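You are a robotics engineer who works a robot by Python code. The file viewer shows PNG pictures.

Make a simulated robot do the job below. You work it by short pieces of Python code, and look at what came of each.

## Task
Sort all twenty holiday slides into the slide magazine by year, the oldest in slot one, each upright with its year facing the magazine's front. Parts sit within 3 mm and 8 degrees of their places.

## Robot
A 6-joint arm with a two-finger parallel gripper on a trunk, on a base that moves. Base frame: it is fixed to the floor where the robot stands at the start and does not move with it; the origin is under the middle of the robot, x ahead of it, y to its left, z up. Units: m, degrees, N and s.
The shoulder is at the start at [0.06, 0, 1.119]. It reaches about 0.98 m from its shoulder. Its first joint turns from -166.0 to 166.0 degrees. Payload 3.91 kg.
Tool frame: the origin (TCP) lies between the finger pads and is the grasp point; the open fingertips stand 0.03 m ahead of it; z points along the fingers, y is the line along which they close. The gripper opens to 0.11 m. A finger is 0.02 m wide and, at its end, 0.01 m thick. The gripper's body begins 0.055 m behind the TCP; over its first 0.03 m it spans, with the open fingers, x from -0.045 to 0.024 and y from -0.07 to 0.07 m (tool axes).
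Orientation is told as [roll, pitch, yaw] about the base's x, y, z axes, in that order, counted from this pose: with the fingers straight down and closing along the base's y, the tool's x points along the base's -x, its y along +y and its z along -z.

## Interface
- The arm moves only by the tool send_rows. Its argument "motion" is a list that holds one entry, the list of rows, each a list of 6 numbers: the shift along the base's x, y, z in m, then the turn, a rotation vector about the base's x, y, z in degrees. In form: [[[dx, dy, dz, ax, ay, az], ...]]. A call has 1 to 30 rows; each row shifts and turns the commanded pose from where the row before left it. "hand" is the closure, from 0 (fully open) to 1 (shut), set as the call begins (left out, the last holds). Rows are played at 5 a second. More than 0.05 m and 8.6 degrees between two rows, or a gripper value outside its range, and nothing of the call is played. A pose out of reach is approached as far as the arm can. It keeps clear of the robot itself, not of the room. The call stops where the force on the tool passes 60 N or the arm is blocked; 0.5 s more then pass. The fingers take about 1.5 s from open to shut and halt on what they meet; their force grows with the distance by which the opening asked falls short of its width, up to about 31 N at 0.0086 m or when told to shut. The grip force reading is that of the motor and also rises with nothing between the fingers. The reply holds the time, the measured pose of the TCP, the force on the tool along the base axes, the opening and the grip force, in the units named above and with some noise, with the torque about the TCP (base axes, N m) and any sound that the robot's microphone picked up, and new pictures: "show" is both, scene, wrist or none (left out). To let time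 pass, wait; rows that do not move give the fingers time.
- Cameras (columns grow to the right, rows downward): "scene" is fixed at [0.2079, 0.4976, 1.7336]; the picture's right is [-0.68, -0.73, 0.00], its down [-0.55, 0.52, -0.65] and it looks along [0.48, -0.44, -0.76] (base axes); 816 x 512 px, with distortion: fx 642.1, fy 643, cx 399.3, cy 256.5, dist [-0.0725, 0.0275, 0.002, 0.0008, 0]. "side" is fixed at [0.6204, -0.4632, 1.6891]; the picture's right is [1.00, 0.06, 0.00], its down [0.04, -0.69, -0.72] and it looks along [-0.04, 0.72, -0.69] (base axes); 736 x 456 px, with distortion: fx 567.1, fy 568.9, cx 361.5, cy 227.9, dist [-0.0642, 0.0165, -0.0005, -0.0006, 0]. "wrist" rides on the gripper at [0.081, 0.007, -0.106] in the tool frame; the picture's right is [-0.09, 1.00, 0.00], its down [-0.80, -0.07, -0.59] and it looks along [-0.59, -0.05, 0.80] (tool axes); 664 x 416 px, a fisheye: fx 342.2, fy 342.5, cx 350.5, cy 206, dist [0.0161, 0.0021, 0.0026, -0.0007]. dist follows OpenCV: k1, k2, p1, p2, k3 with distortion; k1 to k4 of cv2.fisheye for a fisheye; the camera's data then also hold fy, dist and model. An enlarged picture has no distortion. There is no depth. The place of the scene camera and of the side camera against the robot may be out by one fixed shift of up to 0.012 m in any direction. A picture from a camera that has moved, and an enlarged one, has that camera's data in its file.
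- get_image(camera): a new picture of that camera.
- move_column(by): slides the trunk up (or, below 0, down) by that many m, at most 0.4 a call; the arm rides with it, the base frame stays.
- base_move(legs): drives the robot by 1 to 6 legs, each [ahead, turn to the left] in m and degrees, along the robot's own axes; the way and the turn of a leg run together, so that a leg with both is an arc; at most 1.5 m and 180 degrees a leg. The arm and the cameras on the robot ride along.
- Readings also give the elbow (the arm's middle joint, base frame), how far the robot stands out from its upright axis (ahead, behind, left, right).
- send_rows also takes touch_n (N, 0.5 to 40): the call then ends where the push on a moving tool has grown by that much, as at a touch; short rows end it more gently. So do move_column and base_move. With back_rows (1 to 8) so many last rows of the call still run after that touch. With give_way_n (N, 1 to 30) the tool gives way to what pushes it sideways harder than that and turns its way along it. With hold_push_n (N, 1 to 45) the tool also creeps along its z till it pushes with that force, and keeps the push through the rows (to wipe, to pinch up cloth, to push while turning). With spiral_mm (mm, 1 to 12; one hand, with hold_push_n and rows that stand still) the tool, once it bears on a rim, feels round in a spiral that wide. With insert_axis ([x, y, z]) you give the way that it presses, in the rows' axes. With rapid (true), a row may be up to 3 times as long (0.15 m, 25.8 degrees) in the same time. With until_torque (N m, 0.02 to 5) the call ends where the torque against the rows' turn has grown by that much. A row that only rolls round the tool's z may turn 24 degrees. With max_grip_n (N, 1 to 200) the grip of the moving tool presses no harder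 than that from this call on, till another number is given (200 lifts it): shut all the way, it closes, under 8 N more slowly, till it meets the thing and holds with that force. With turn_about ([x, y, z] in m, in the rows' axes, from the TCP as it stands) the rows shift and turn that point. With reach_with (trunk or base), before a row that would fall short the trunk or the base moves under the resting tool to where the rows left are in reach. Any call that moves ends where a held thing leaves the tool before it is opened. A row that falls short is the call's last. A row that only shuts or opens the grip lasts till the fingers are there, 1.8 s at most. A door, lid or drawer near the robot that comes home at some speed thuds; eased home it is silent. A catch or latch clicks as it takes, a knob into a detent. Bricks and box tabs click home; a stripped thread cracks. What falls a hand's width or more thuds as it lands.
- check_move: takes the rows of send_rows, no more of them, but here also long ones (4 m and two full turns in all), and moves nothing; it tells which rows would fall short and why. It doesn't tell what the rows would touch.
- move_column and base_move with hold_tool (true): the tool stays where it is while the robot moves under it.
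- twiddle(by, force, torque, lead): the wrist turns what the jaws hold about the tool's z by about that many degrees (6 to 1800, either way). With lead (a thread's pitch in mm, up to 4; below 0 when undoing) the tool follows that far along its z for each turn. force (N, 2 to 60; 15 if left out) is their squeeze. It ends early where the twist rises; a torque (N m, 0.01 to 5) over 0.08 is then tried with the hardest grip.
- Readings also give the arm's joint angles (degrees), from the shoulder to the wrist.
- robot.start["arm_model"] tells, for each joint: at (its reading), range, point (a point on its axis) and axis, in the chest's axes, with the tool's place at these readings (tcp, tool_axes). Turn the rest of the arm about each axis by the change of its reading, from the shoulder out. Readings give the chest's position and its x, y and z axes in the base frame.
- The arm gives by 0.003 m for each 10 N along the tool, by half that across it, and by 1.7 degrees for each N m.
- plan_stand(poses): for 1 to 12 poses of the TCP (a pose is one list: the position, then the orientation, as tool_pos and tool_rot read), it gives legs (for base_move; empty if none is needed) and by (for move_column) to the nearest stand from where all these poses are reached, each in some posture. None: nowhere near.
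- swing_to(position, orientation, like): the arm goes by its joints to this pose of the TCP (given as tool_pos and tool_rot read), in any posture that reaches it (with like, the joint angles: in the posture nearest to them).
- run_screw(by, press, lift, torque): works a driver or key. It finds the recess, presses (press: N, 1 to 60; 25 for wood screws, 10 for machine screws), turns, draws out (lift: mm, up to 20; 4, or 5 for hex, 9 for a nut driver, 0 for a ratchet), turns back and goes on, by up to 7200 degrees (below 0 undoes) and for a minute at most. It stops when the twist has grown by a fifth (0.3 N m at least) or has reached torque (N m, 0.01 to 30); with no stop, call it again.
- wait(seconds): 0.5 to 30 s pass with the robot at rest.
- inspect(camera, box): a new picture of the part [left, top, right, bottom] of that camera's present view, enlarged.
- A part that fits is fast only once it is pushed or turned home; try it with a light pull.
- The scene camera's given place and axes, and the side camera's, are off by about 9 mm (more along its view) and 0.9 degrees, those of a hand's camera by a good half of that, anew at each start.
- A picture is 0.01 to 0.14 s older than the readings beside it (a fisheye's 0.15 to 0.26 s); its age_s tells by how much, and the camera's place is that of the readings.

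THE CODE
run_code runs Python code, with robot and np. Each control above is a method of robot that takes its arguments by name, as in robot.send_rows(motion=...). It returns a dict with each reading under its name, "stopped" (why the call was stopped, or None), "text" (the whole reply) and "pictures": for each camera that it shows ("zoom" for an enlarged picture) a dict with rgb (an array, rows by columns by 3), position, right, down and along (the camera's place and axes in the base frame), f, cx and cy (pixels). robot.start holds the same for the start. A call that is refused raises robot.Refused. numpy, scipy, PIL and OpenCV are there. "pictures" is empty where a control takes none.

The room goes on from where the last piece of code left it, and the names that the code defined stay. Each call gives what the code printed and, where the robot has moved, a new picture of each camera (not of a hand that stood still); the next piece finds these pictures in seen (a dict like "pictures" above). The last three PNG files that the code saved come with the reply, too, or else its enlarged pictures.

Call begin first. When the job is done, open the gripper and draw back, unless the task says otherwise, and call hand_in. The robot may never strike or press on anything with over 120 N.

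Request:
begin()

```text
The code runs in /workdir/runs/start0.
time_s: 0.0
tool_pos: [0.4438, -0.2128, 1.2544]
tool_rot: [-0.2, 0.0, 0.0]
ft_force: [0.1, 0.6, -0.5]
wrist_torque: [-0.03, -0.02, 0.0]
finger_gap: 0.1101
grip_force: 0.1
joint angles: [28.9, 4.8, 0.0, 99.5, 0.0, 75.7, -28.8]
elbow: [0.119, -0.0353, 1.5133]
trunk travel left (down, up): [-0.544, 0.066]
robot x, y, heading: [-0.001, -0.001, -0.1]
stands out: [0.497, 0.26, 0.263, 0.282]
chest position: [-0.0005, 0.0003, 1.1181]
chest axes: [[1.0, 0.0, -0.0001], [0.0, 1.0, 0.0], [0.0001, 0.0, 1.0]]
at 0 s; pictures: scene, wrist, side
```

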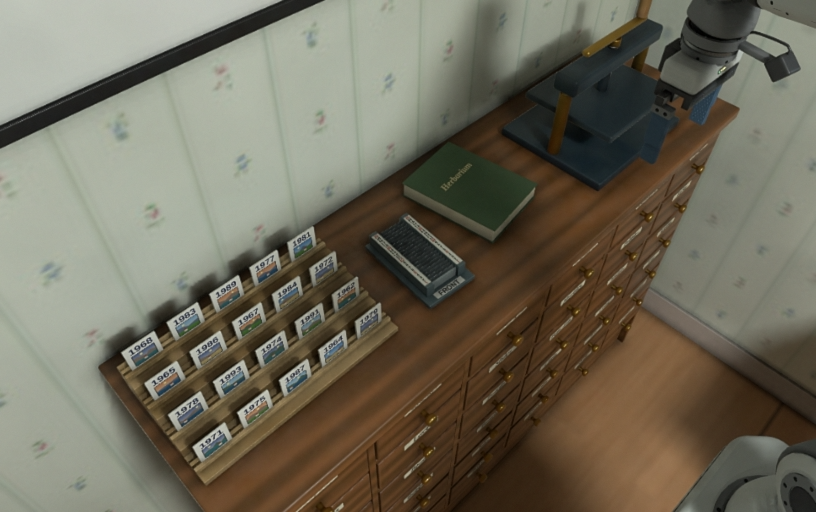

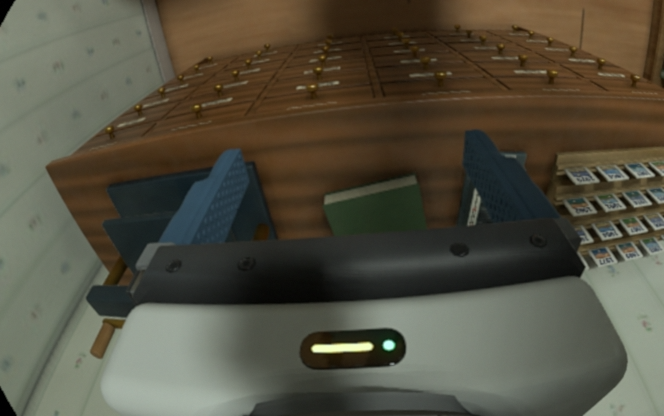

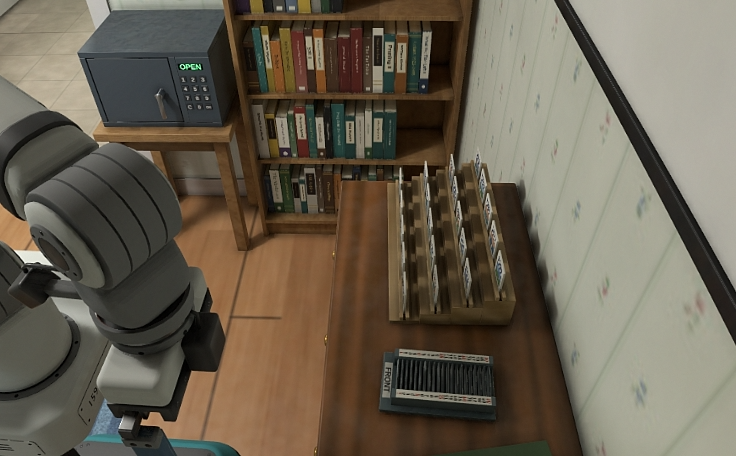

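```python
import time, json
from PIL import Image
print(robot.start.keys())
print(robot.start['arm_model'])
for k,v in robot.start['pictures'].items():
    print(k, {a:b for a,b in v.items() if a!='rgb'})
r1=robot.inspect(camera='scene', box=[100,210,410,490])
Image.fromarray(r1['pictures']['zoom']['rgb']).save('a.png')
print({a:b for a,b in r1['pictures']['zoom'].items() if a!='rgb'}, r1['pictures']['zoom']['rgb'].shape)
r2=robot.inspect(camera='scene', box=[355,205,485,315])
Image.fromarray(r2['pictures']['zoom']['rgb']).save('b.png')
r3=robot.inspect(camera='side', box=[370,340,505,430])
Image.fromarray(r3['pictures']['zoom']['rgb']).save('c.png')
print(r3['text'])
```

```text
dict_keys(['stopped', 'text', 'time_s', 'tool_pos', 'tool_rot', 'ft_force', 'wrist_torque', 'finger_gap', 'grip_force', 'joint angles', 'elbow', 'trunk travel left (down, up)', 'robot x, y, heading', 'stands out', 'chest position', 'chest axes', 'pictures', 'arm_model'])
{'at': [28.92, 4.79, 0.0, 99.47, -0.03, 75.68, -28.83], 'range': [[-164.0, 164.0], [-84.0, 118.0], [0.0, 0.0], [2.0, 147.0], [-164.0, 164.0], [-115.0, 115.0], [-172.0, 172.0]], 'point': [[0.0599, 0.0, -0.1598], [0.0599, 0.0, 0.0002], [0.0687, -0.0048, 0.1197], [0.1221, -0.0344, 0.3956], [0.2307, -0.0944, 0.4031], [0.4441, -0.2123, 0.3412], [0.4442, -0.2123, 0.2712]], 'axis': [[0.0001, 0.0, -1.0], [0.4836, 0.8753, 0.0], [0.0, 0.0, 0.0], [0.4836, 0.8753, 0.0], [0.8484, -0.4687, -0.2461], [0.4835, 0.8754, -0.0005], [0.0009, -0.001, -1.0]], 'slides': [False, False, False, False, False, False, False], 'tcp': [0.4443, -0.2125, 0.1362], 'tool_axes': [[-1.0, 0.0015, -0.0009], [0.0015, 1.0, -0.001], [0.0009, -0.001, -1.0]]}
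scene {'position': array([0.2079, 0.4976, 1.7336]), 'right': array([-0.6819, -0.7315,  0.    ]), 'down': array([-0.5544,  0.5169, -0.6523]), 'along': array([ 0.4771, -0.4448, -0.758 ]), 'f': 642.1, 'cx': 399.3, 'cy': 256.5, 'fy': 643.0, 'dist': array([-0.0725,  0.0275,  0.002 ,  0.0008,  0.    ]), 'model': 'radial', 'age_s': 0.123}
wrist {'position': array([ 0.3619, -0.205 ,  1.3595]), 'right': array([ 8.890e-02,  9.961e-01, -7.000e-04]), 'down': array([ 0.8008, -0.071 ,  0.5948]), 'along': array([ 0.5924, -0.0534, -0.8038]), 'f': 342.2, 'cx': 350.5, 'cy': 206.0, 'fy': 342.5, 'dist': array([ 0.0161,  0.0021,  0.0026, -0.0007]), 'model': 'fisheye', 'age_s': 0.172}
side {'position': array([ 0.6204, -0.4632,  1.6891]), 'right': array([0.9981, 0.0609, 0.    ]), 'down': array([ 0.0423, -0.6935, -0.7193]), 'along': array([-0.0438,  0.7179, -0.6947]), 'f': 567.1, 'cx': 361.5, 'cy': 227.9, 'fy': 568.9, 'dist': array([-0.0642,  0.0165, -0.0005, -0.0006,  0.    ]), 'model': 'radial', 'age_s': 0.119}
{'position': array([0.2079, 0.4976, 1.7336]), 'right': array([-0.6819, -0.7315,  0.    ]), 'down': array([-0.5544,  0.5169, -0.6523]), 'along': array([ 0.4771, -0.4448, -0.758 ]), 'f': 1147.0, 'cx': 671.9, 'cy': 84.8, 'age_s': 0.123} (510, 816, 3)
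4.94 times; it has an f, cx and cy of its own
at 0 s; pictures: a.png, b.png, c.png
```

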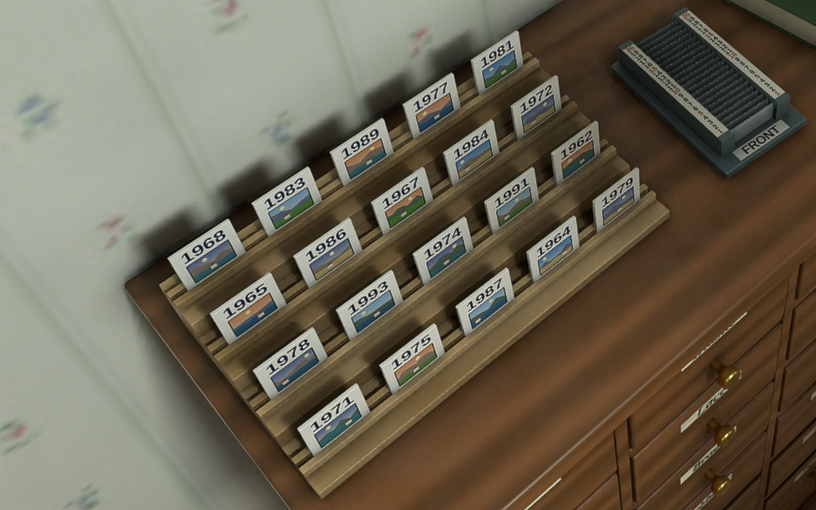

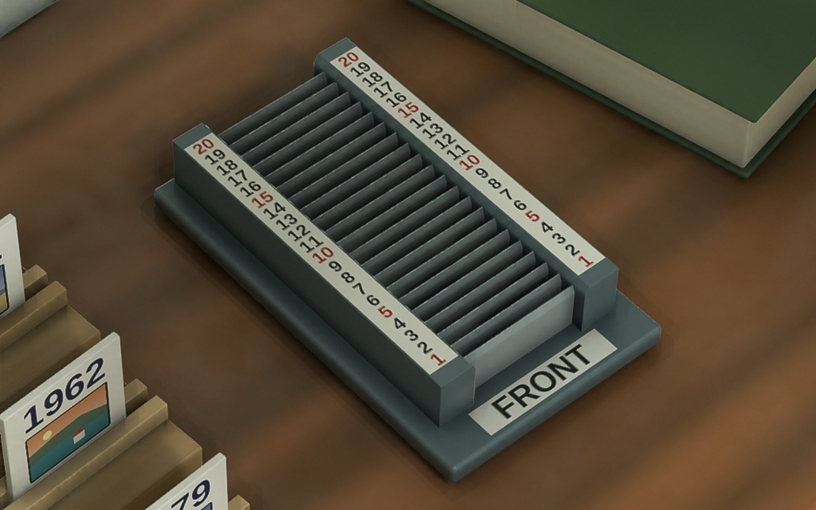

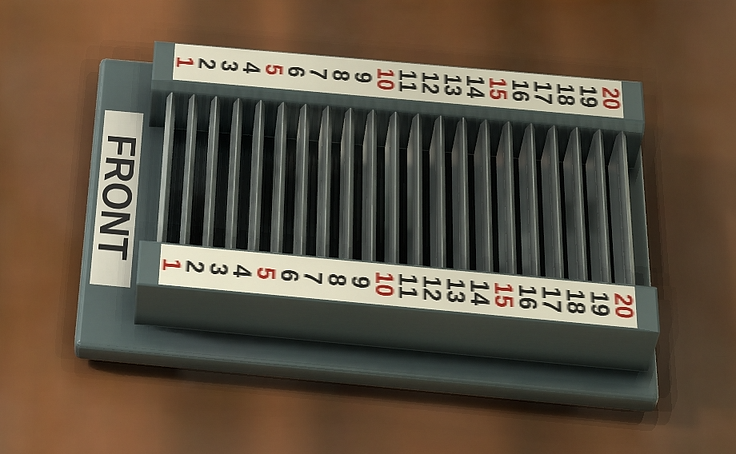

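```python
import cv2, pickle
from scipy.spatial.transform import Rotation as Rot
from scipy.optimize import least_squares
np.set_printoptions(precision=4, suppress=True, linewidth=150)
def camR(p): return np.array([p['right'],p['down'],p['along']],float)
def Kof(p): return np.array([[p['f'],0,p['cx']],[0,p.get('fy',p['f']),p['cy']],[0,0,1.]])
def ray(p,uv):
    uv=np.array(uv,float).reshape(-1,1,2)
    m=p.get('model')
    if m=='fisheye': n=cv2.fisheye.undistortPoints(uv,Kof(p),np.array(p['dist'],float))
    elif m=='radial': n=cv2.undistortPoints(uv,Kof(p),np.array(p['dist'],float))
    else: n=cv2.undistortPoints(uv,Kof(p),None)
    n=n.reshape(-1,2); d=np.c_[n,np.ones(len(n))]@camR(p)
    return d/np.linalg.norm(d,axis=1,keepdims=True)
def proj(p,X):
    X=np.array(X,float).reshape(-1,3); c=(X-p['position'])@camR(p).T
    m=p.get('model'); z=np.zeros(3)
    if m=='fisheye': uv,_=cv2.fisheye.projectPoints(c.reshape(-1,1,3),z,z,Kof(p),np.array(p['dist'],float))
    elif m=='radial': uv,_=cv2.projectPoints(c,z,z,Kof(p),np.array(p['dist'],float))
    else: uv,_=cv2.projectPoints(c,z,z,Kof(p),None)
    return uv.reshape(-1,2)
def tri(obs):
    A=np.zeros((3,3));b=np.zeros(3);L=[]
    for p,uv in obs:
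        d=ray(p,uv)[0];M=np.eye(3)-np.outer(d,d);A+=M;b+=M@p['position'];L.append((M,p['position']))
    X=np.linalg.solve(A,b)
    return X,[float(np.linalg.norm(M@(X-o))) for M,o in L]
def onz(p,uv,z):
    d=ray(p,uv);t=(z-p['position'][2])/d[:,2]
    return p['position']+d*t[:,None]
B=r2['pictures']['zoom'];C=r3['pictures']['zoom'];A=r1['pictures']['zoom']
for n,a,b in [('1 left',(438,360),(185,62)),('1 right',(586,261),(172,265)),('20 left',(202,146),(611,98)),('20 right',(347,59),(624,305)),('base FR',(660,328),(76,345)),('base FL',(453,470),(101,60))]:
    print(n,tri([(B,a),(C,b)]))
r4=robot.inspect(camera='side', box=[380,140,530,330])
Image.fromarray(r4['pictures']['zoom']['rgb']).save('a.png')
r5=robot.inspect(camera='side', box=[385,240,525,330])
Image.fromarray(r5['pictures']['zoom']['rgb']).save('b.png')
r6=robot.inspect(camera='scene', box=[275,220,410,350])
Image.fromarray(r6['pictures']['zoom']['rgb']).save('c.png')
```

```text
1 left (array([0.6467, 0.0366, 0.9363]), [0.005896435558431314, 0.005896435558431137])
1 right (array([ 0.6435, -0.0335,  0.9349]), [0.005944180378490747, 0.005944180378490843])
20 left (array([0.7775, 0.0297, 0.937 ]), [0.00746328853943884, 0.007463288539438791])
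20 right (array([ 0.7745, -0.04  ,  0.9357]), [0.007564441871392948, 0.007564441871392842])
base FR (array([ 0.6167, -0.0469,  0.9096]), [0.005228394558447919, 0.005228394558447799])
base FL (array([0.6212, 0.0524, 0.912 ]), [0.005024888366695267, 0.005024888366695499])
at 0 s; pictures: a.png, b.png, c.png
```

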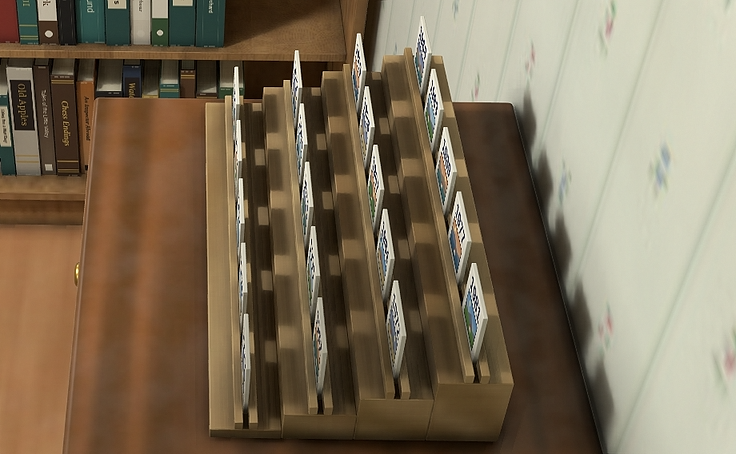

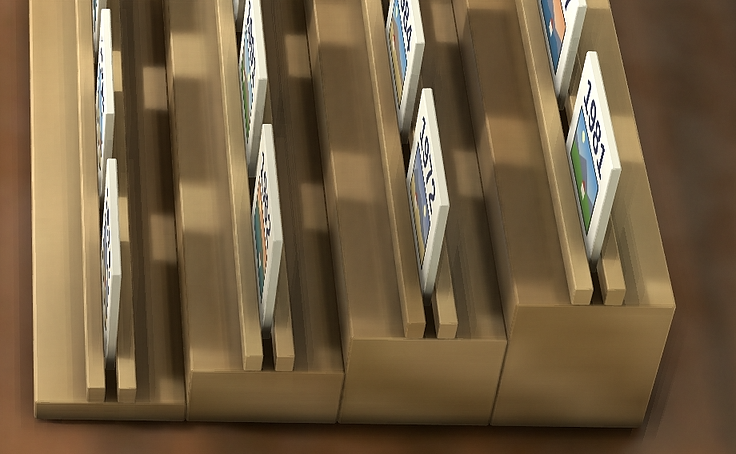

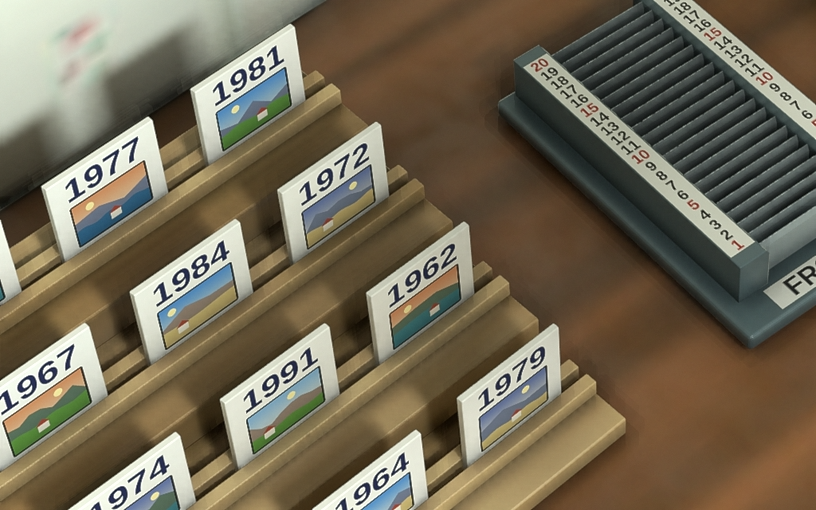

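```python
D=r5['pictures']['zoom'];E=r6['pictures']['zoom'];F=r4['pictures']['zoom']
for n,a,b in [('1981 TR',(294,25),(616,163)),('1981 TL',(192,87),(591,52)),('1972 TR',(380,123),(444,205)),('1972 TL',(279,187),(427,89)),('1962 TR',(468,223),(277,243)),('1962 TL',(367,290),(267,124)),('1979 TR',(558,324),(115,276)),('1979 TL',(458,394),(111,159)),('rack FR',(626,420),(34,403))]:
    print(n,tri([(E,a),(D,b)]))
for n,a,b in [('1968 TL',(168,257),(422,16)),('1965 TL',(211,313),(359,33)),('1978 TL',(253,371),(296,51)),('1971 TL',(298,428),(236,67)),('table BL',(125,286),(512,103))]:
    print(n,tri([(A,a),(F,b)]))
S0=robot.start['pictures']
print(onz(S0['side'],[(341,181),(317,450),(516,184),(583,450)],0.90))
print(onz(S0['scene'],[(99,367),(400,182),(740,108),(262,512)],0.90))
poses=[[0.78,0,0.98,0,0,90],[0.64,0,0.98,0,0,90],[0.82,0.46,1.05,0,0,90],[0.64,0.46,0.99,0,0,90],[0.82,0.46,1.15,0,0,90]]
print(robot.plan_stand(poses=poses))
```

```text
1981 TR (array([0.8012, 0.1344, 1.0206]), [0.00847425453705848, 0.008474254537058518])
1981 TL (array([0.8003, 0.1831, 1.0206]), [0.007050085433296989, 0.007050085433297236])
1972 TR (array([0.7515, 0.1324, 1.0007]), [0.007234693886695484, 0.007234693886695221])
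1972 TL (array([0.7504, 0.1816, 1.0023]), [0.0062979565534109746, 0.0062979565534110014])
1962 TR (array([0.7014, 0.1307, 0.9815]), [0.006258152858967387, 0.0062581528589673455])
1962 TL (array([0.7003, 0.1805, 0.9839]), [0.005493766246031796, 0.005493766246031728])
1979 TR (array([0.651 , 0.1292, 0.9637]), [0.0055182924469408265, 0.005518292446940704])
1979 TL (array([0.6501, 0.1788, 0.9658]), [0.004575555121878727, 0.004575555121878874])
rack FR (array([0.6269, 0.116 , 0.9114]), [0.00520899437244505, 0.005208994372445152])
1968 TL (array([0.7896, 0.4613, 1.0253]), [0.006410313145590892, 0.00641031314559113])
1965 TL (array([0.7398, 0.46  , 1.007 ]), [0.006279132808204222, 0.00627913280820401])
1978 TL (array([0.6898, 0.4596, 0.9874]), [0.0048791535728729424, 0.0048791535728727915])
1971 TL (array([0.64  , 0.4575, 0.97  ]), [0.004396060649451854, 0.004396060649451561])
table BL (array([0.8875, 0.4951, 0.9071]), [0.009463587239665998, 0.009463587239666066])
[[ 0.5169  0.4967  0.9   ]
 [ 0.5348 -0.1088  0.9   ]
 [ 0.9     0.5105  0.9   ]
 [ 0.9187 -0.0885  0.9   ]]
[[ 0.8821  0.4913  0.9   ]
 [ 0.8685 -0.1201  0.9   ]
 [ 0.5375 -0.8339  0.9   ]
 [ 0.5364  0.4335  0.9   ]]
{'stopped': None, 'text': 'legs: [[0.0, 56.3], [0.2704, 0.0], [0.0, -56.3]]\nby: 0.0', 'legs': [[0.0, 56.3], [0.2704, 0.0], [0.0, -56.3]], 'by': 0.0, 'pictures': {}}
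at 0 s; pictures: scene, wrist, side
```

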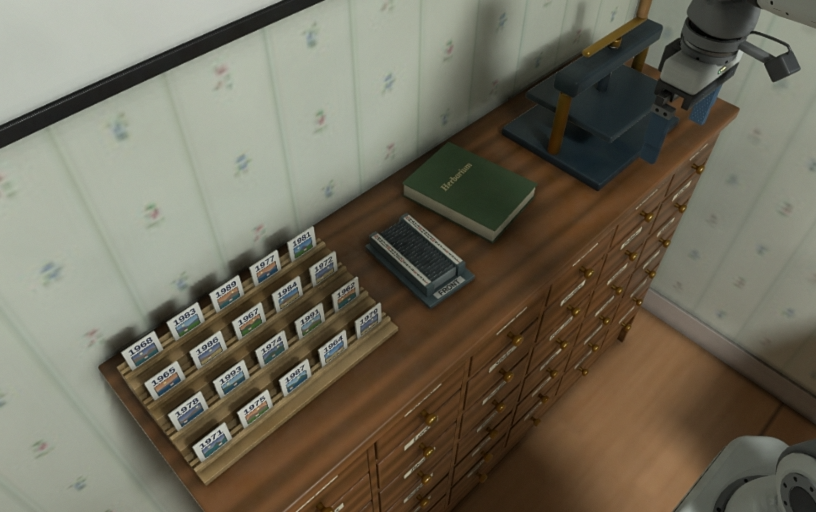

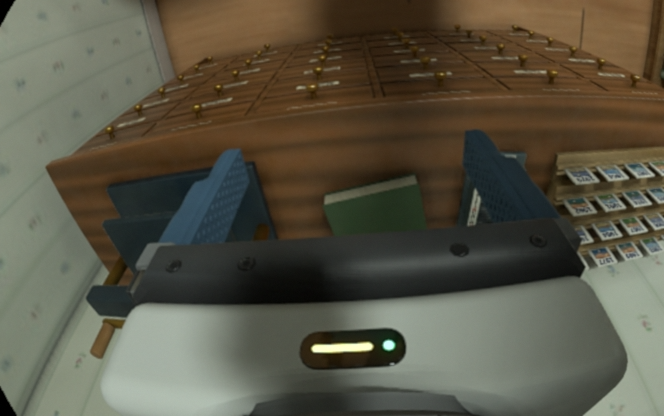

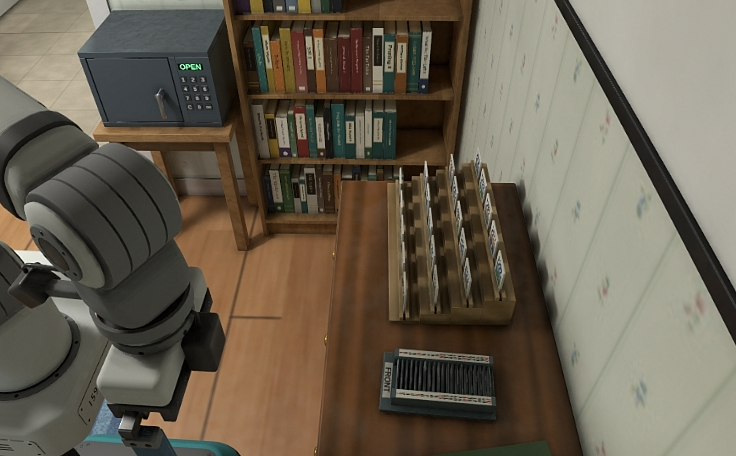

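```python
for z in (0.2,0.3,0.4):
    print(z,onz(S0['scene'],[(735,438),(675,510),(780,440)],z)[:,:2].tolist(), onz(S0['side'],[(240,452),(215,440),(88,437)],z)[:,:2].tolist())
print(onz(S0['side'],[(243,250),(268,233)],0))
print(onz(S0['scene'],[(645,310),(815,430),(455,510),(625,340)],0))
r=robot.inspect(camera='scene', box=[620,0,816,170]);Image.fromarray(r['pictures']['zoom']['rgb']).save('a.png');G=r['pictures']['zoom']
r=robot.inspect(camera='side', box=[0,250,260,456]);Image.fromarray(r['pictures']['zoom']['rgb']).save('b.png');H=r['pictures']['zoom']
r=robot.inspect(camera='wrist', box=[130,100,590,300]);Image.fromarray(r['pictures']['zoom']['rgb']).save('c.png');W0=r['pictures']['zoom']
print({a:b for a,b in W0.items() if a!='rgb'})
```

```text
0.2 [[0.13290037142349295, -0.6159129519698645], [0.1417079360363508, -0.34068901869262186], [0.047570317145097296, -0.6967812527402071]] [[0.2512477248265898, 0.18586819733094068], [0.17526856356296416, 0.21469854141048833], [-0.18165574006651186, 0.19575697611247528]]
0.3 [[0.13779080103854952, -0.5433051694992157], [0.14602405914300504, -0.28602750208512157], [0.05802478264163505, -0.6189003677154152]] [[0.27603801931140687, 0.14228024505567766], [0.20516121257492015, 0.16917449726231232], [-0.1277939618067233, 0.15150494628825423]]
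0.4 [[0.14268123065360602, -0.4706973870285676], [0.15034018224965925, -0.2313659854776216], [0.06847924813817274, -0.5410194826906236]] [[0.3008283137962238, 0.09869229278041475], [0.23505386158687608, 0.1236504531141363], [-0.07393218354693465, 0.10725291646403318]]
[[ 0.0332  1.1216 -0.    ]
 [ 0.1188  1.227   0.    ]]
[[ 0.5648 -0.9618  0.    ]
 [-0.0325 -0.9596 -0.    ]
 [ 0.5435 -0.019   0.    ]
 [ 0.5428 -0.811   0.    ]]
{'position': array([ 0.3619, -0.205 ,  1.3595]), 'right': array([ 0.0889,  0.9961, -0.0007]), 'down': array([ 0.8008, -0.071 ,  0.5948]), 'along': array([ 0.5924, -0.0534, -0.8038]), 'f': 405.6, 'cx': 313.2, 'cy': 341.2, 'age_s': 0.172}
at 0 s; pictures: a.png, b.png, c.png
```

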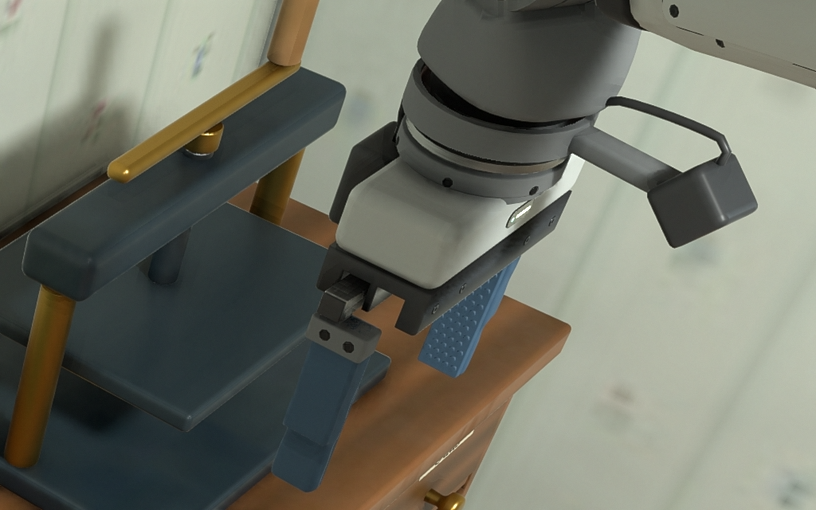

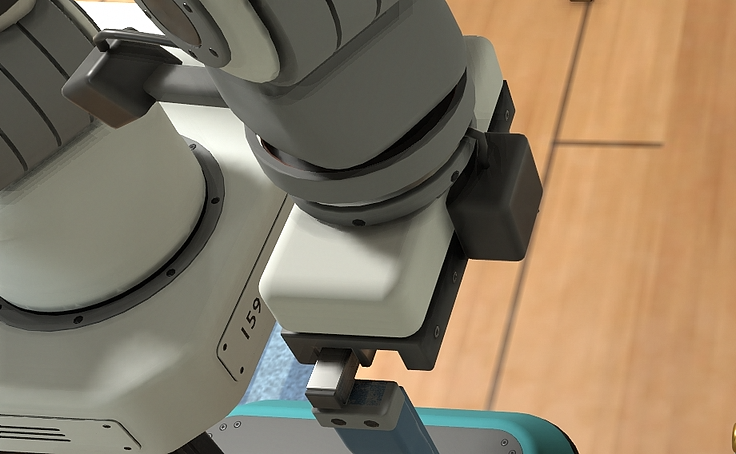

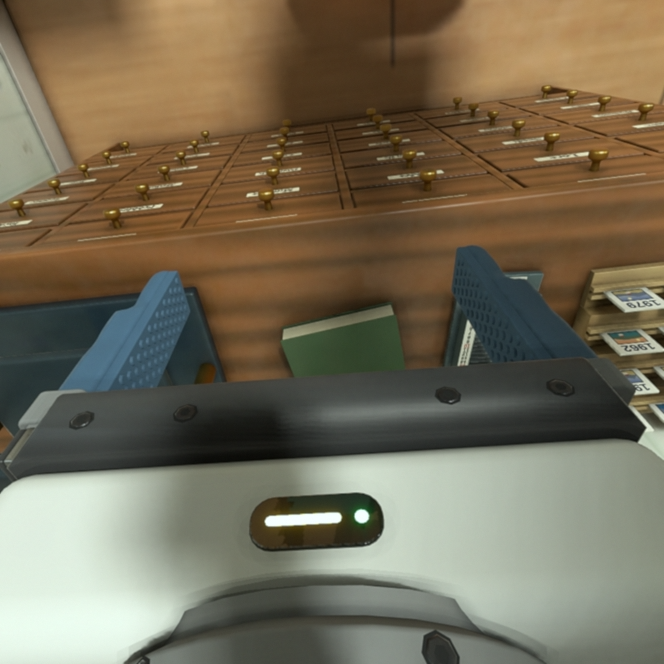

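```python
r=robot.base_move(legs=[[0,75],[0.21,0],[0,-75]])
print(r['text'])
print({a:b for a,b in r['pictures']['scene'].items() if a!='rgb'})
```

```text
time_s: 8.9
tool_pos: [0.5008, -0.0249, 1.2536]
tool_rot: [-0.2, 0.0, 0.3]
ft_force: [0.1, 0.5, 0.7]
wrist_torque: [-0.02, 0.02, -0.01]
finger_gap: 0.1101
grip_force: 0.2
joint angles: [28.9, 4.8, 0.0, 99.5, -0.1, 75.6, -28.8]
elbow: [0.1775, 0.1509, 1.5157]
trunk travel left (down, up): [-0.544, 0.066]
robot x, y, heading: [0.0557, 0.1861, 0.5]
stands out: [0.497, 0.26, 0.263, 0.283]
chest position: [0.0556, 0.1867, 1.1181]
chest axes: [[1.0, 0.0038, -0.0001], [-0.0038, 1.0, 0.0001], [0.0001, -0.0001, 1.0]]
{'position': array([0.2079, 0.4976, 1.7336]), 'right': array([-0.6819, -0.7315,  0.    ]), 'down': array([-0.5544,  0.5169, -0.6523]), 'along': array([ 0.4771, -0.4448, -0.758 ]), 'f': 642.1, 'cx': 399.3, 'cy': 256.5, 'fy': 643.0, 'dist': array([-0.0725,  0.0275,  0.002 ,  0.0008,  0.    ]), 'model': 'radial', 'age_s': 0.107}
at 9 s; pictures: scene, wrist, side
```

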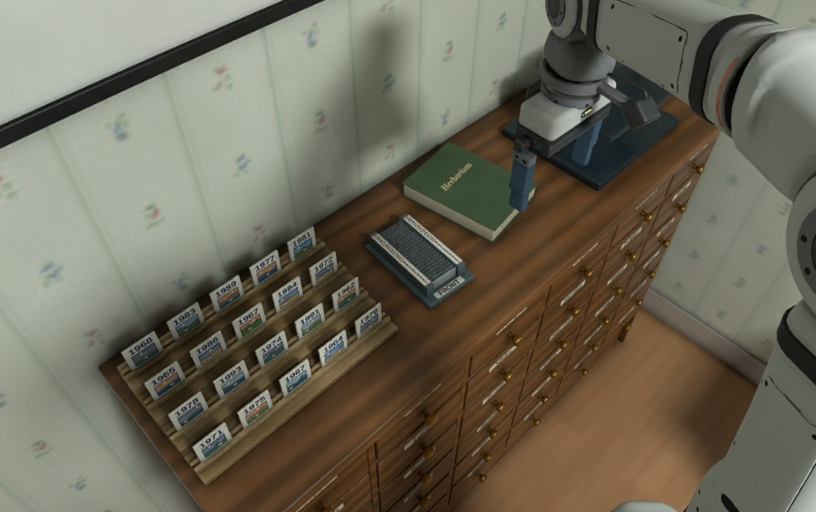

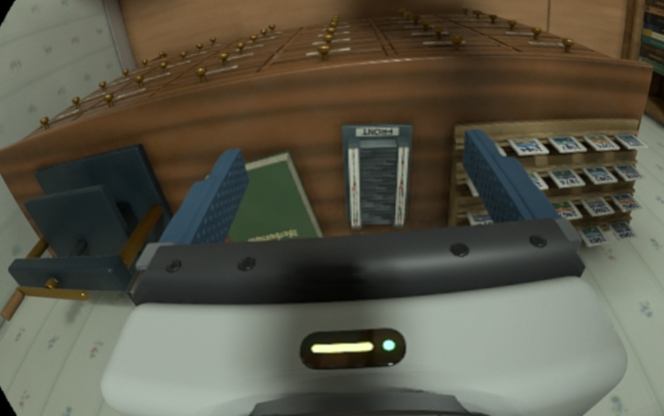

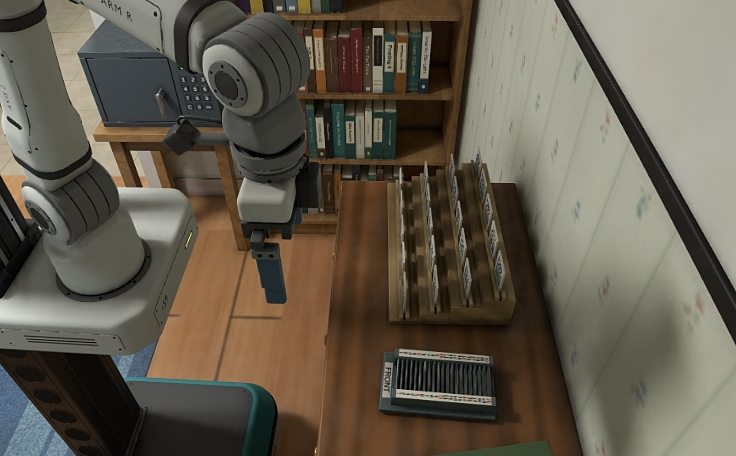

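```python
r=robot.base_move(legs=[[0.10,0]])
print(r['text'])
R0=np.diag([-1.,1,-1])
def toolR(rpy): return Rot.from_euler('xyz',rpy,degrees=True).as_matrix()@R0
w=seen['wrist']
print({a:b for a,b in w.items() if a!='rgb'})
rr=robot.get_image(camera='wrist'); print(rr.keys()); print(rr['text'])
w=rr['pictures']['wrist']
Rt=toolR(r['tool_rot'])
print(Rt.T@(w['position']-np.array(r['tool_pos'])), camR(w)@Rt)
print(r['tool_pos'],r['tool_rot'],r['ft_force'])
```

```text
time_s: 10.5
tool_pos: [0.6052, -0.0219, 1.2548]
tool_rot: [-0.1, -0.2, 0.5]
ft_force: [0.5, 0.1, 0.3]
wrist_torque: [0.04, -0.01, 0.0]
finger_gap: 0.1101
grip_force: 0.0
joint angles: [28.9, 4.8, 0.0, 99.5, -0.1, 75.6, -28.8]
elbow: [0.281, 0.1571, 1.5142]
trunk travel left (down, up): [-0.544, 0.066]
robot x, y, heading: [0.1636, 0.186, 0.7]
stands out: [0.498, 0.26, 0.263, 0.282]
chest position: [0.1589, 0.1873, 1.1174]
chest axes: [[1.0, 0.0085, -0.0004], [-0.0085, 1.0, 0.0], [0.0004, 0.0, 1.0]]
{'position': array([ 0.4193, -0.0183,  1.3606]), 'right': array([ 0.0852,  0.9964, -0.0015]), 'down': array([ 0.7997, -0.0675,  0.5965]), 'along': array([ 0.5943, -0.052 , -0.8026]), 'f': 342.2, 'cx': 350.5, 'cy': 206.0, 'fy': 342.5, 'dist': array([ 0.0161,  0.0021,  0.0026, -0.0007]), 'model': 'fisheye', 'age_s': 0.156}
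dict_keys(['stopped', 'text', 'taken', 'pictures'])
taken
[ 0.082   0.0069 -0.105 ] [[-0.0885  0.9961 -0.0006]
 [-0.8021 -0.0716 -0.5929]
 [-0.5906 -0.052   0.8054]]
[0.6052, -0.0219, 1.2548] [-0.1, -0.2, 0.5] [0.5, 0.1, 0.3]
at 11 s; pictures: scene, wrist, side
```

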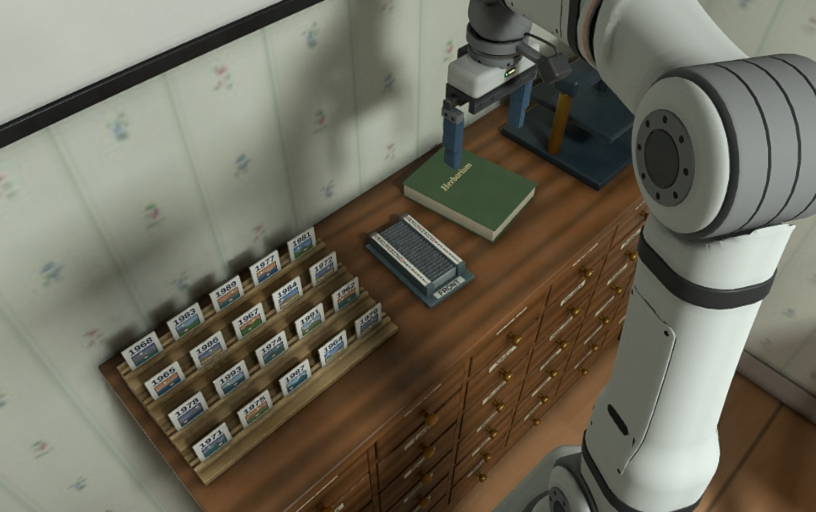

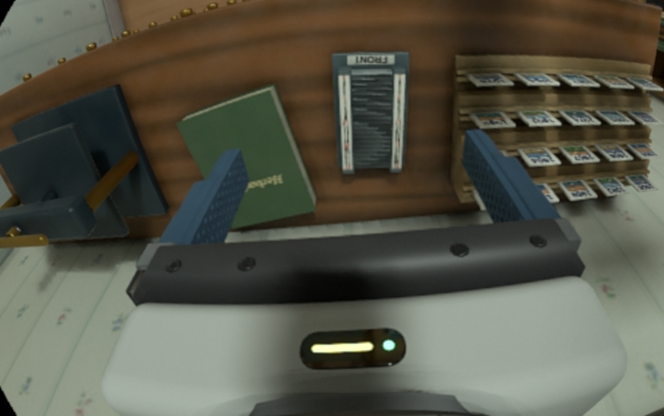

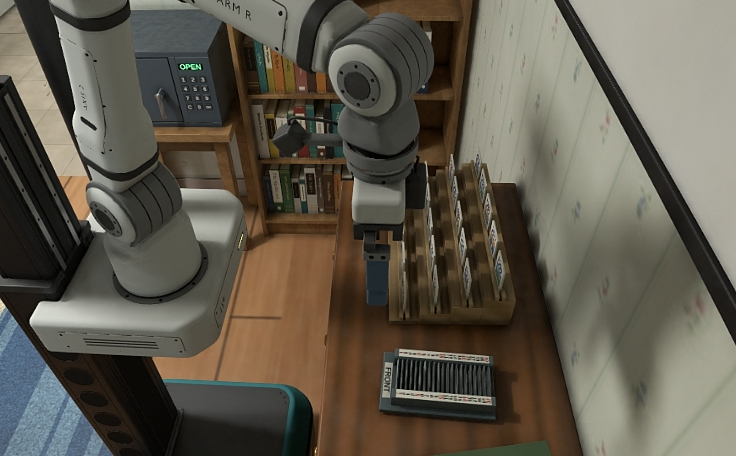

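```python
P=[];Q=[];CP=[];CA=[]
for i in range(6):
    r=robot.wait(seconds=0.5);P.append(r['tool_pos']);Q.append(r['tool_rot'])
    w=robot.get_image(camera='wrist')['pictures']['wrist'];CP.append(w['position']);CA.append(w['along'])
print(np.array(P),np.array(Q),np.array(CP),np.array(CA),sep='\n')
class St: pass
st=St(); st.p=np.mean(P,0); st.R=toolR(np.mean(Q,0)); st.last=r
def rows_to(p,R,step=0.03,astep=7.0):
    d=np.array(p,float)-st.p; rv=Rot.from_matrix(R@st.R.T).as_rotvec(degrees=True)
    n=int(max(1,np.ceil(np.linalg.norm(d)/step),np.ceil(np.linalg.norm(rv)/astep)))
    return [list(map(float,np.r_[d/n,rv/n]))]*n
def send(rows,**kw):
    r=robot.send_rows(motion=[rows],**kw); st.last=r
    if r['stopped']:
        print('STOPPED:',r['stopped']); st.p=np.array(r['tool_pos']); st.R=toolR(r['tool_rot'])
    else:
        for q in rows:
            st.p=st.p+np.array(q[:3]); st.R=Rot.from_rotvec(q[3:],degrees=True).as_matrix()@st.R
    return r
def goto(p,rpy=None,step=0.03,astep=7.0,**kw):
    R=st.R if rpy is None else (toolR(rpy) if np.ndim(rpy)==1 else rpy)
    rows=rows_to(p,R,step,astep)
    for i in range(0,len(rows),30):
        r=send(rows[i:i+30],**kw)
        if r['stopped']: break
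    return r
def brief(r): print('pos',r['tool_pos'],'rot',r['tool_rot'],'F',r['ft_force'],'gap',r['finger_gap'],'grip',r['grip_force'],'cmd',st.p,'trunk',r['trunk travel left (down, up)'])
print(robot.check_move(motion=[rows_to([0.70,0.0,1.10],toolR([0,0,-90]))])['text'])
```

```text
[[ 0.6049 -0.0219  1.2549]
 [ 0.6047 -0.0219  1.255 ]
 [ 0.6048 -0.0219  1.2549]
 [ 0.6048 -0.0219  1.2549]
 [ 0.6048 -0.0219  1.2549]
 [ 0.6048 -0.0219  1.2549]]
[[-0.1 -0.2  0.5]
 [-0.1 -0.2  0.5]
 [-0.1 -0.2  0.5]
 [-0.1 -0.2  0.5]
 [-0.1 -0.2  0.5]
 [-0.1 -0.2  0.4]]
[[ 0.5225 -0.0155  1.3596]
 [ 0.5234 -0.0154  1.3604]
 [ 0.5235 -0.0154  1.3603]
 [ 0.5235 -0.0154  1.3603]
 [ 0.5235 -0.0154  1.3603]
 [ 0.5235 -0.0154  1.3603]]
[[ 0.5941 -0.0482 -0.803 ]
 [ 0.5945 -0.051  -0.8024]
 [ 0.5945 -0.051  -0.8025]
 [ 0.5945 -0.051  -0.8025]
 [ 0.5945 -0.051  -0.8025]
 [ 0.5945 -0.051  -0.8025]]
every row is in reach
at 14 s; pictures: scene, wrist, side
```

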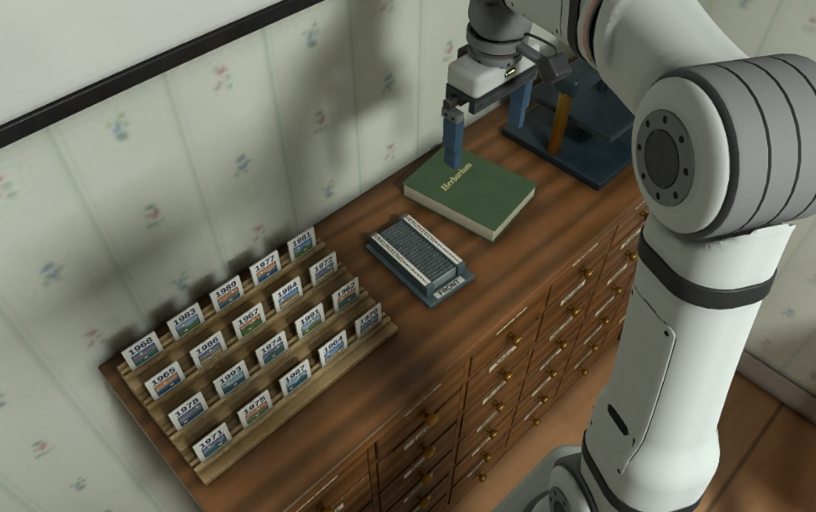

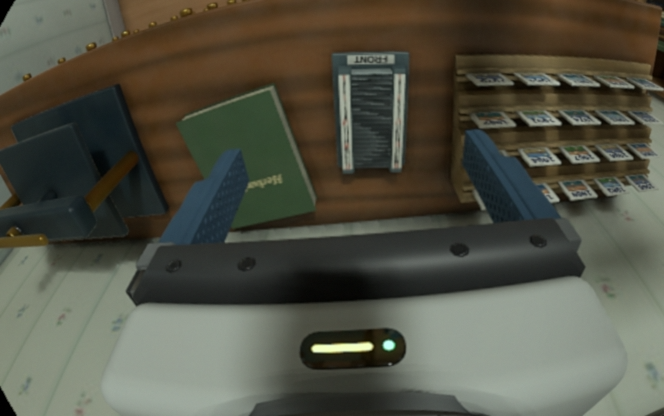

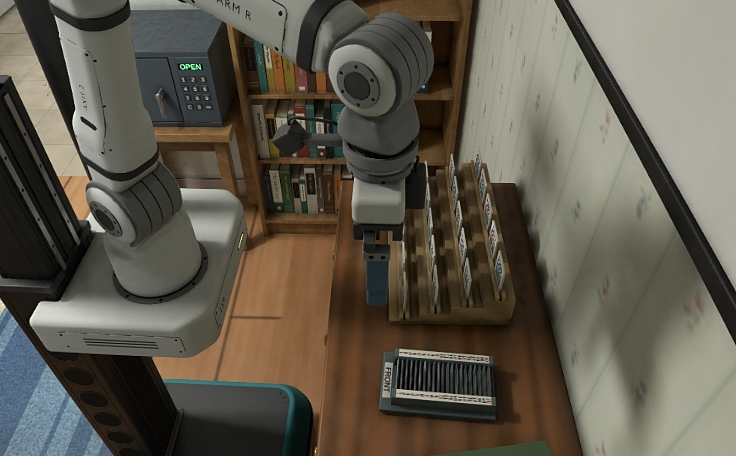

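```python
r=goto([0.68,0.0,1.17],[0,0,-90]);brief(r)
r=goto([0.70,0.0,1.04],[0,0,-90]);brief(r)
r=robot.wait(seconds=0.5);brief(r)
def save(p,n): Image.fromarray(p['rgb']).save(n)
z=robot.inspect(camera='wrist',box=[180,20,520,233])['pictures']['zoom'];save(z,'a.png')
print({a:b for a,b in z.items() if a!='rgb'},z['rgb'].shape)
```

```text
pos [0.68, 0.0, 1.1692] rot [-0.1, -0.1, -90.0] F [0.4, -0.3, -0.2] gap 0.1101 grip 0.0 cmd [0.68 0.   1.17] trunk [-0.544, 0.066]
pos [0.6999, 0.0005, 1.0408] rot [0.1, 0.3, -90.0] F [-0.4, 1.1, 1.0] gap 0.1101 grip 0.0 cmd [0.7  0.   1.04] trunk [-0.544, 0.066]
pos [0.6998, 0.0008, 1.0408] rot [0.1, 0.3, -90.0] F [0.5, 0.9, -0.4] gap 0.1101 grip 0.1 cmd [0.7  0.   1.04] trunk [-0.544, 0.066]
{'position': array([0.7077, 0.0801, 1.147 ]), 'right': array([ 0.9961, -0.0875,  0.0002]), 'down': array([-0.0707, -0.8036,  0.591 ]), 'along': array([-0.0516, -0.5888, -0.8067]), 'f': 550.6, 'cx': 333.0, 'cy': 489.8, 'age_s': 0.183} (664, 664, 3)
at 20 s; pictures: scene, wrist, side, a.png
```

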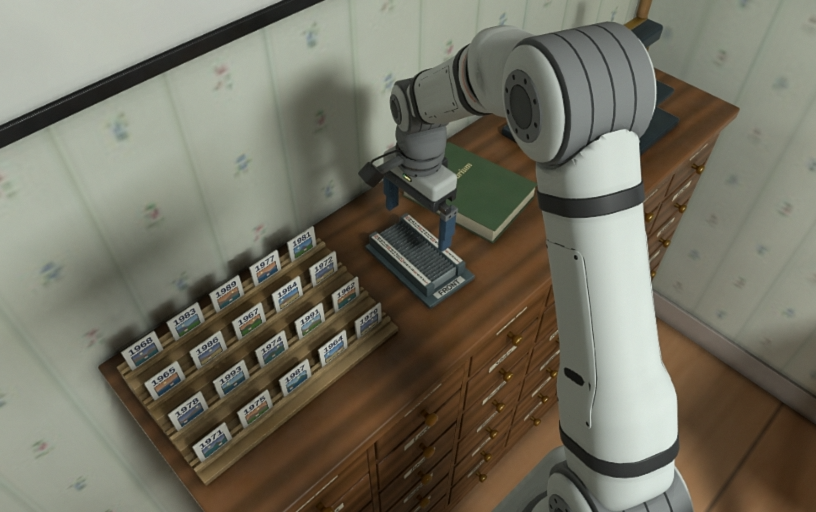

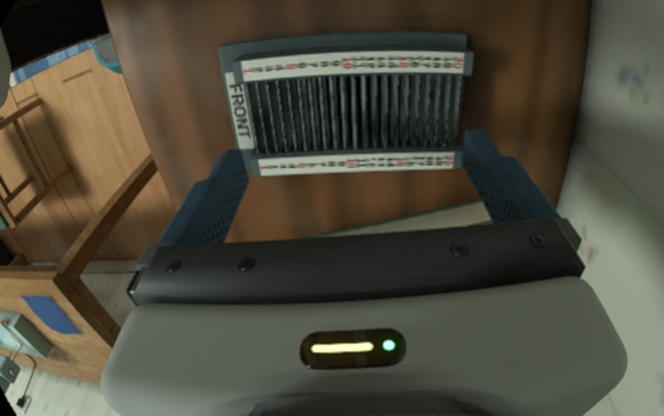

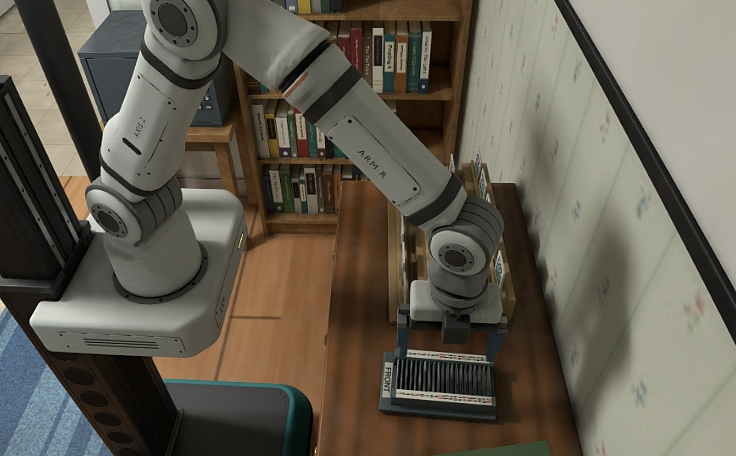

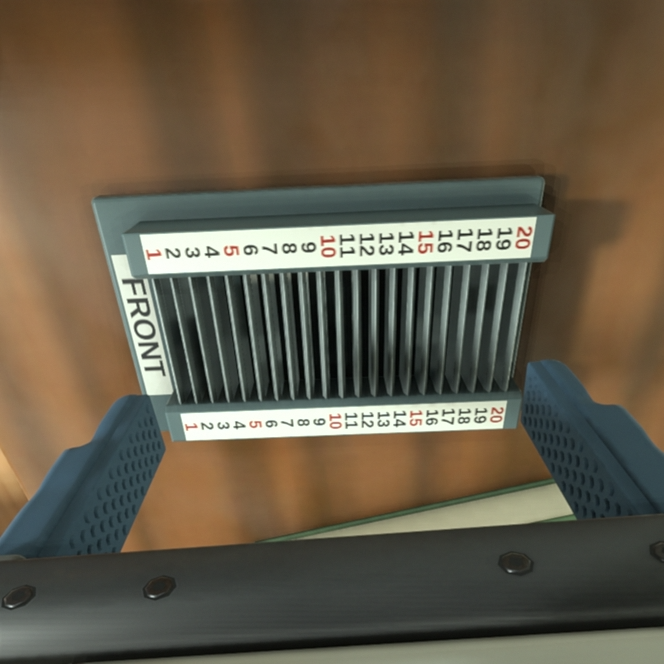

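```python
def wimg(): return robot.get_image(camera='wrist')['pictures']['wrist']
def zoom_pts(w,X,margin=10,cam='wrist',minsz=40):
    uv=proj(w,X); h,wd=w['rgb'].shape[:2]
    lo=uv.min(0)-margin; hi=uv.max(0)+margin
    c=(lo+hi)/2; s=np.maximum((hi-lo)/2,minsz/2); lo=c-s; hi=c+s
    box=[int(max(0,lo[0])),int(max(0,lo[1])),int(min(wd,hi[0])),int(min(h,hi[1]))]
    return robot.inspect(camera=cam,box=box)['pictures']['zoom']
zc=onz(z,[(141,235),(535,216),(181,413),(506,401),(147,276),(531,263),(186,441),(503,429)],0.936);print(zc)
magX=np.array([[0.635,0.045,0.936],[0.79,0.045,0.936],[0.635,-0.05,0.936],[0.79,-0.05,0.936]])
views=[]
def grab(X=magX,**k):
    r=robot.wait(seconds=0.6); w=wimg(); z=zoom_pts(w,X,**k)
    return dict(r={a:b for a,b in r.items() if a!='pictures'},w=w,z=z)
plan=[([0.70,0.0,1.04],[0,0,-90]),([0.71,-0.03,1.03],[0,0,-90]),([0.66,-0.02,1.05],[0,0,-90]),([0.76,-0.02,1.05],[0,0,-90]),([0.71,0.0,1.12],[0,0,-90]),
 ([0.71,-0.02,1.05],[20,0,-90]),([0.71,-0.02,1.05],[0,20,-90]),([0.71,-0.0,1.06],[0,0,-45]),([0.73,0.0,1.06],[0,0,0]),([0.73,0.0,1.06],[0,15,0]),([0.72,0.0,1.07],[0,0,45]),([0.71,0.02,1.06],[0,0,90])]
for p,q in plan:
    r=goto(p,q)
    if r['stopped']: break
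    v=grab();views.append(v);brief(v['r'])
def sheet(ims,cols,sz,name):
    rows=(len(ims)+cols-1)//cols; S=np.zeros((rows*sz[1],cols*sz[0],3),np.uint8)
    for i,im in enumerate(ims):
        S[i//cols*sz[1]:(i//cols+1)*sz[1],i%cols*sz[0]:(i%cols+1)*sz[0]]=cv2.resize(im,sz,interpolation=cv2.INTER_AREA)
    Image.fromarray(S).save(name)
sheet([v['z']['rgb'] for v in views],4,(350,350),'a.png')
```

```text
[[ 0.6362  0.0437  0.936 ]
 [ 0.7746  0.0377  0.936 ]
 [ 0.6325 -0.0273  0.936 ]
 [ 0.7715 -0.0338  0.936 ]
 [ 0.6343  0.0298  0.936 ]
 [ 0.7752  0.022   0.936 ]
 [ 0.6313 -0.0413  0.936 ]
 [ 0.7715 -0.0475  0.936 ]]
pos [0.6999, 0.0008, 1.0408] rot [0.1, 0.3, -90.0] F [0.2, -0.6, -0.3] gap 0.1101 grip 0.1 cmd [0.7  0.   1.04] trunk [-0.544, 0.066]
pos [0.7102, -0.0299, 1.0309] rot [0.1, 0.3, -90.0] F [-0.7, -0.2, 0.2] gap 0.1101 grip 0.1 cmd [ 0.71 -0.03  1.03] trunk [-0.544, 0.066]
pos [0.6607, -0.0209, 1.0513] rot [0.1, 0.3, -90.0] F [0.1, 0.5, -0.2] gap 0.1101 grip 0.1 cmd [ 0.66 -0.02  1.05] trunk [-0.544, 0.066]
pos [0.7605, -0.0211, 1.0513] rot [0.1, 0.4, -90.0] F [-0.4, -0.3, 0.7] gap 0.1101 grip 0.1 cmd [ 0.76 -0.02  1.05] trunk [-0.544, 0.066]
pos [0.7087, 0.0018, 1.1195] rot [0.1, 0.4, -90.0] F [-0.3, -0.3, 0.4] gap 0.1101 grip 0.1 cmd [0.71 0.   1.12] trunk [-0.544, 0.066]
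pos [0.7097, -0.0222, 1.0509] rot [20.1, 0.2, -89.7] F [-0.6, -0.1, -0.7] gap 0.1101 grip 0.2 cmd [ 0.71 -0.02  1.05] trunk [-0.544, 0.066]
pos [0.7094, -0.0195, 1.0513] rot [0.2, 20.1, -90.0] F [0.1, 0.5, -0.7] gap 0.1101 grip 0.1 cmd [ 0.71 -0.02  1.05] trunk [-0.544, 0.066]
pos [0.7102, 0.0018, 1.0612] rot [0.1, 0.4, -45.0] F [0.4, -0.3, 0.2] gap 0.1101 grip 0.1 cmd [0.71 0.   1.06] trunk [-0.544, 0.066]
pos [0.7305, 0.0009, 1.0593] rot [0.1, 0.3, 0.0] F [0.6, -0.2, -0.4] gap 0.1101 grip 0.0 cmd [0.73 0.   1.06] trunk [-0.544, 0.066]
pos [0.7309, 0.0008, 1.0609] rot [-0.1, 15.0, -0.1] F [-0.5, 0.1, -0.1] gap 0.1101 grip 0.0 cmd [0.73 0.   1.06] trunk [-0.544, 0.066]
pos [0.7214, 0.0001, 1.071] rot [-0.1, 0.3, 45.1] F [0.3, -0.1, -0.3] gap 0.1101 grip 0.1 cmd [0.72 0.   1.07] trunk [-0.544, 0.066]
pos [0.711, 0.0209, 1.0582] rot [-0.1, 0.3, 89.9] F [-0.7, -0.1, -0.1] gap 0.1101 grip 0.0 cmd [0.71 0.02 1.06] trunk [-0.544, 0.066]
at 42 s; pictures: scene, wrist, side, a.png
```

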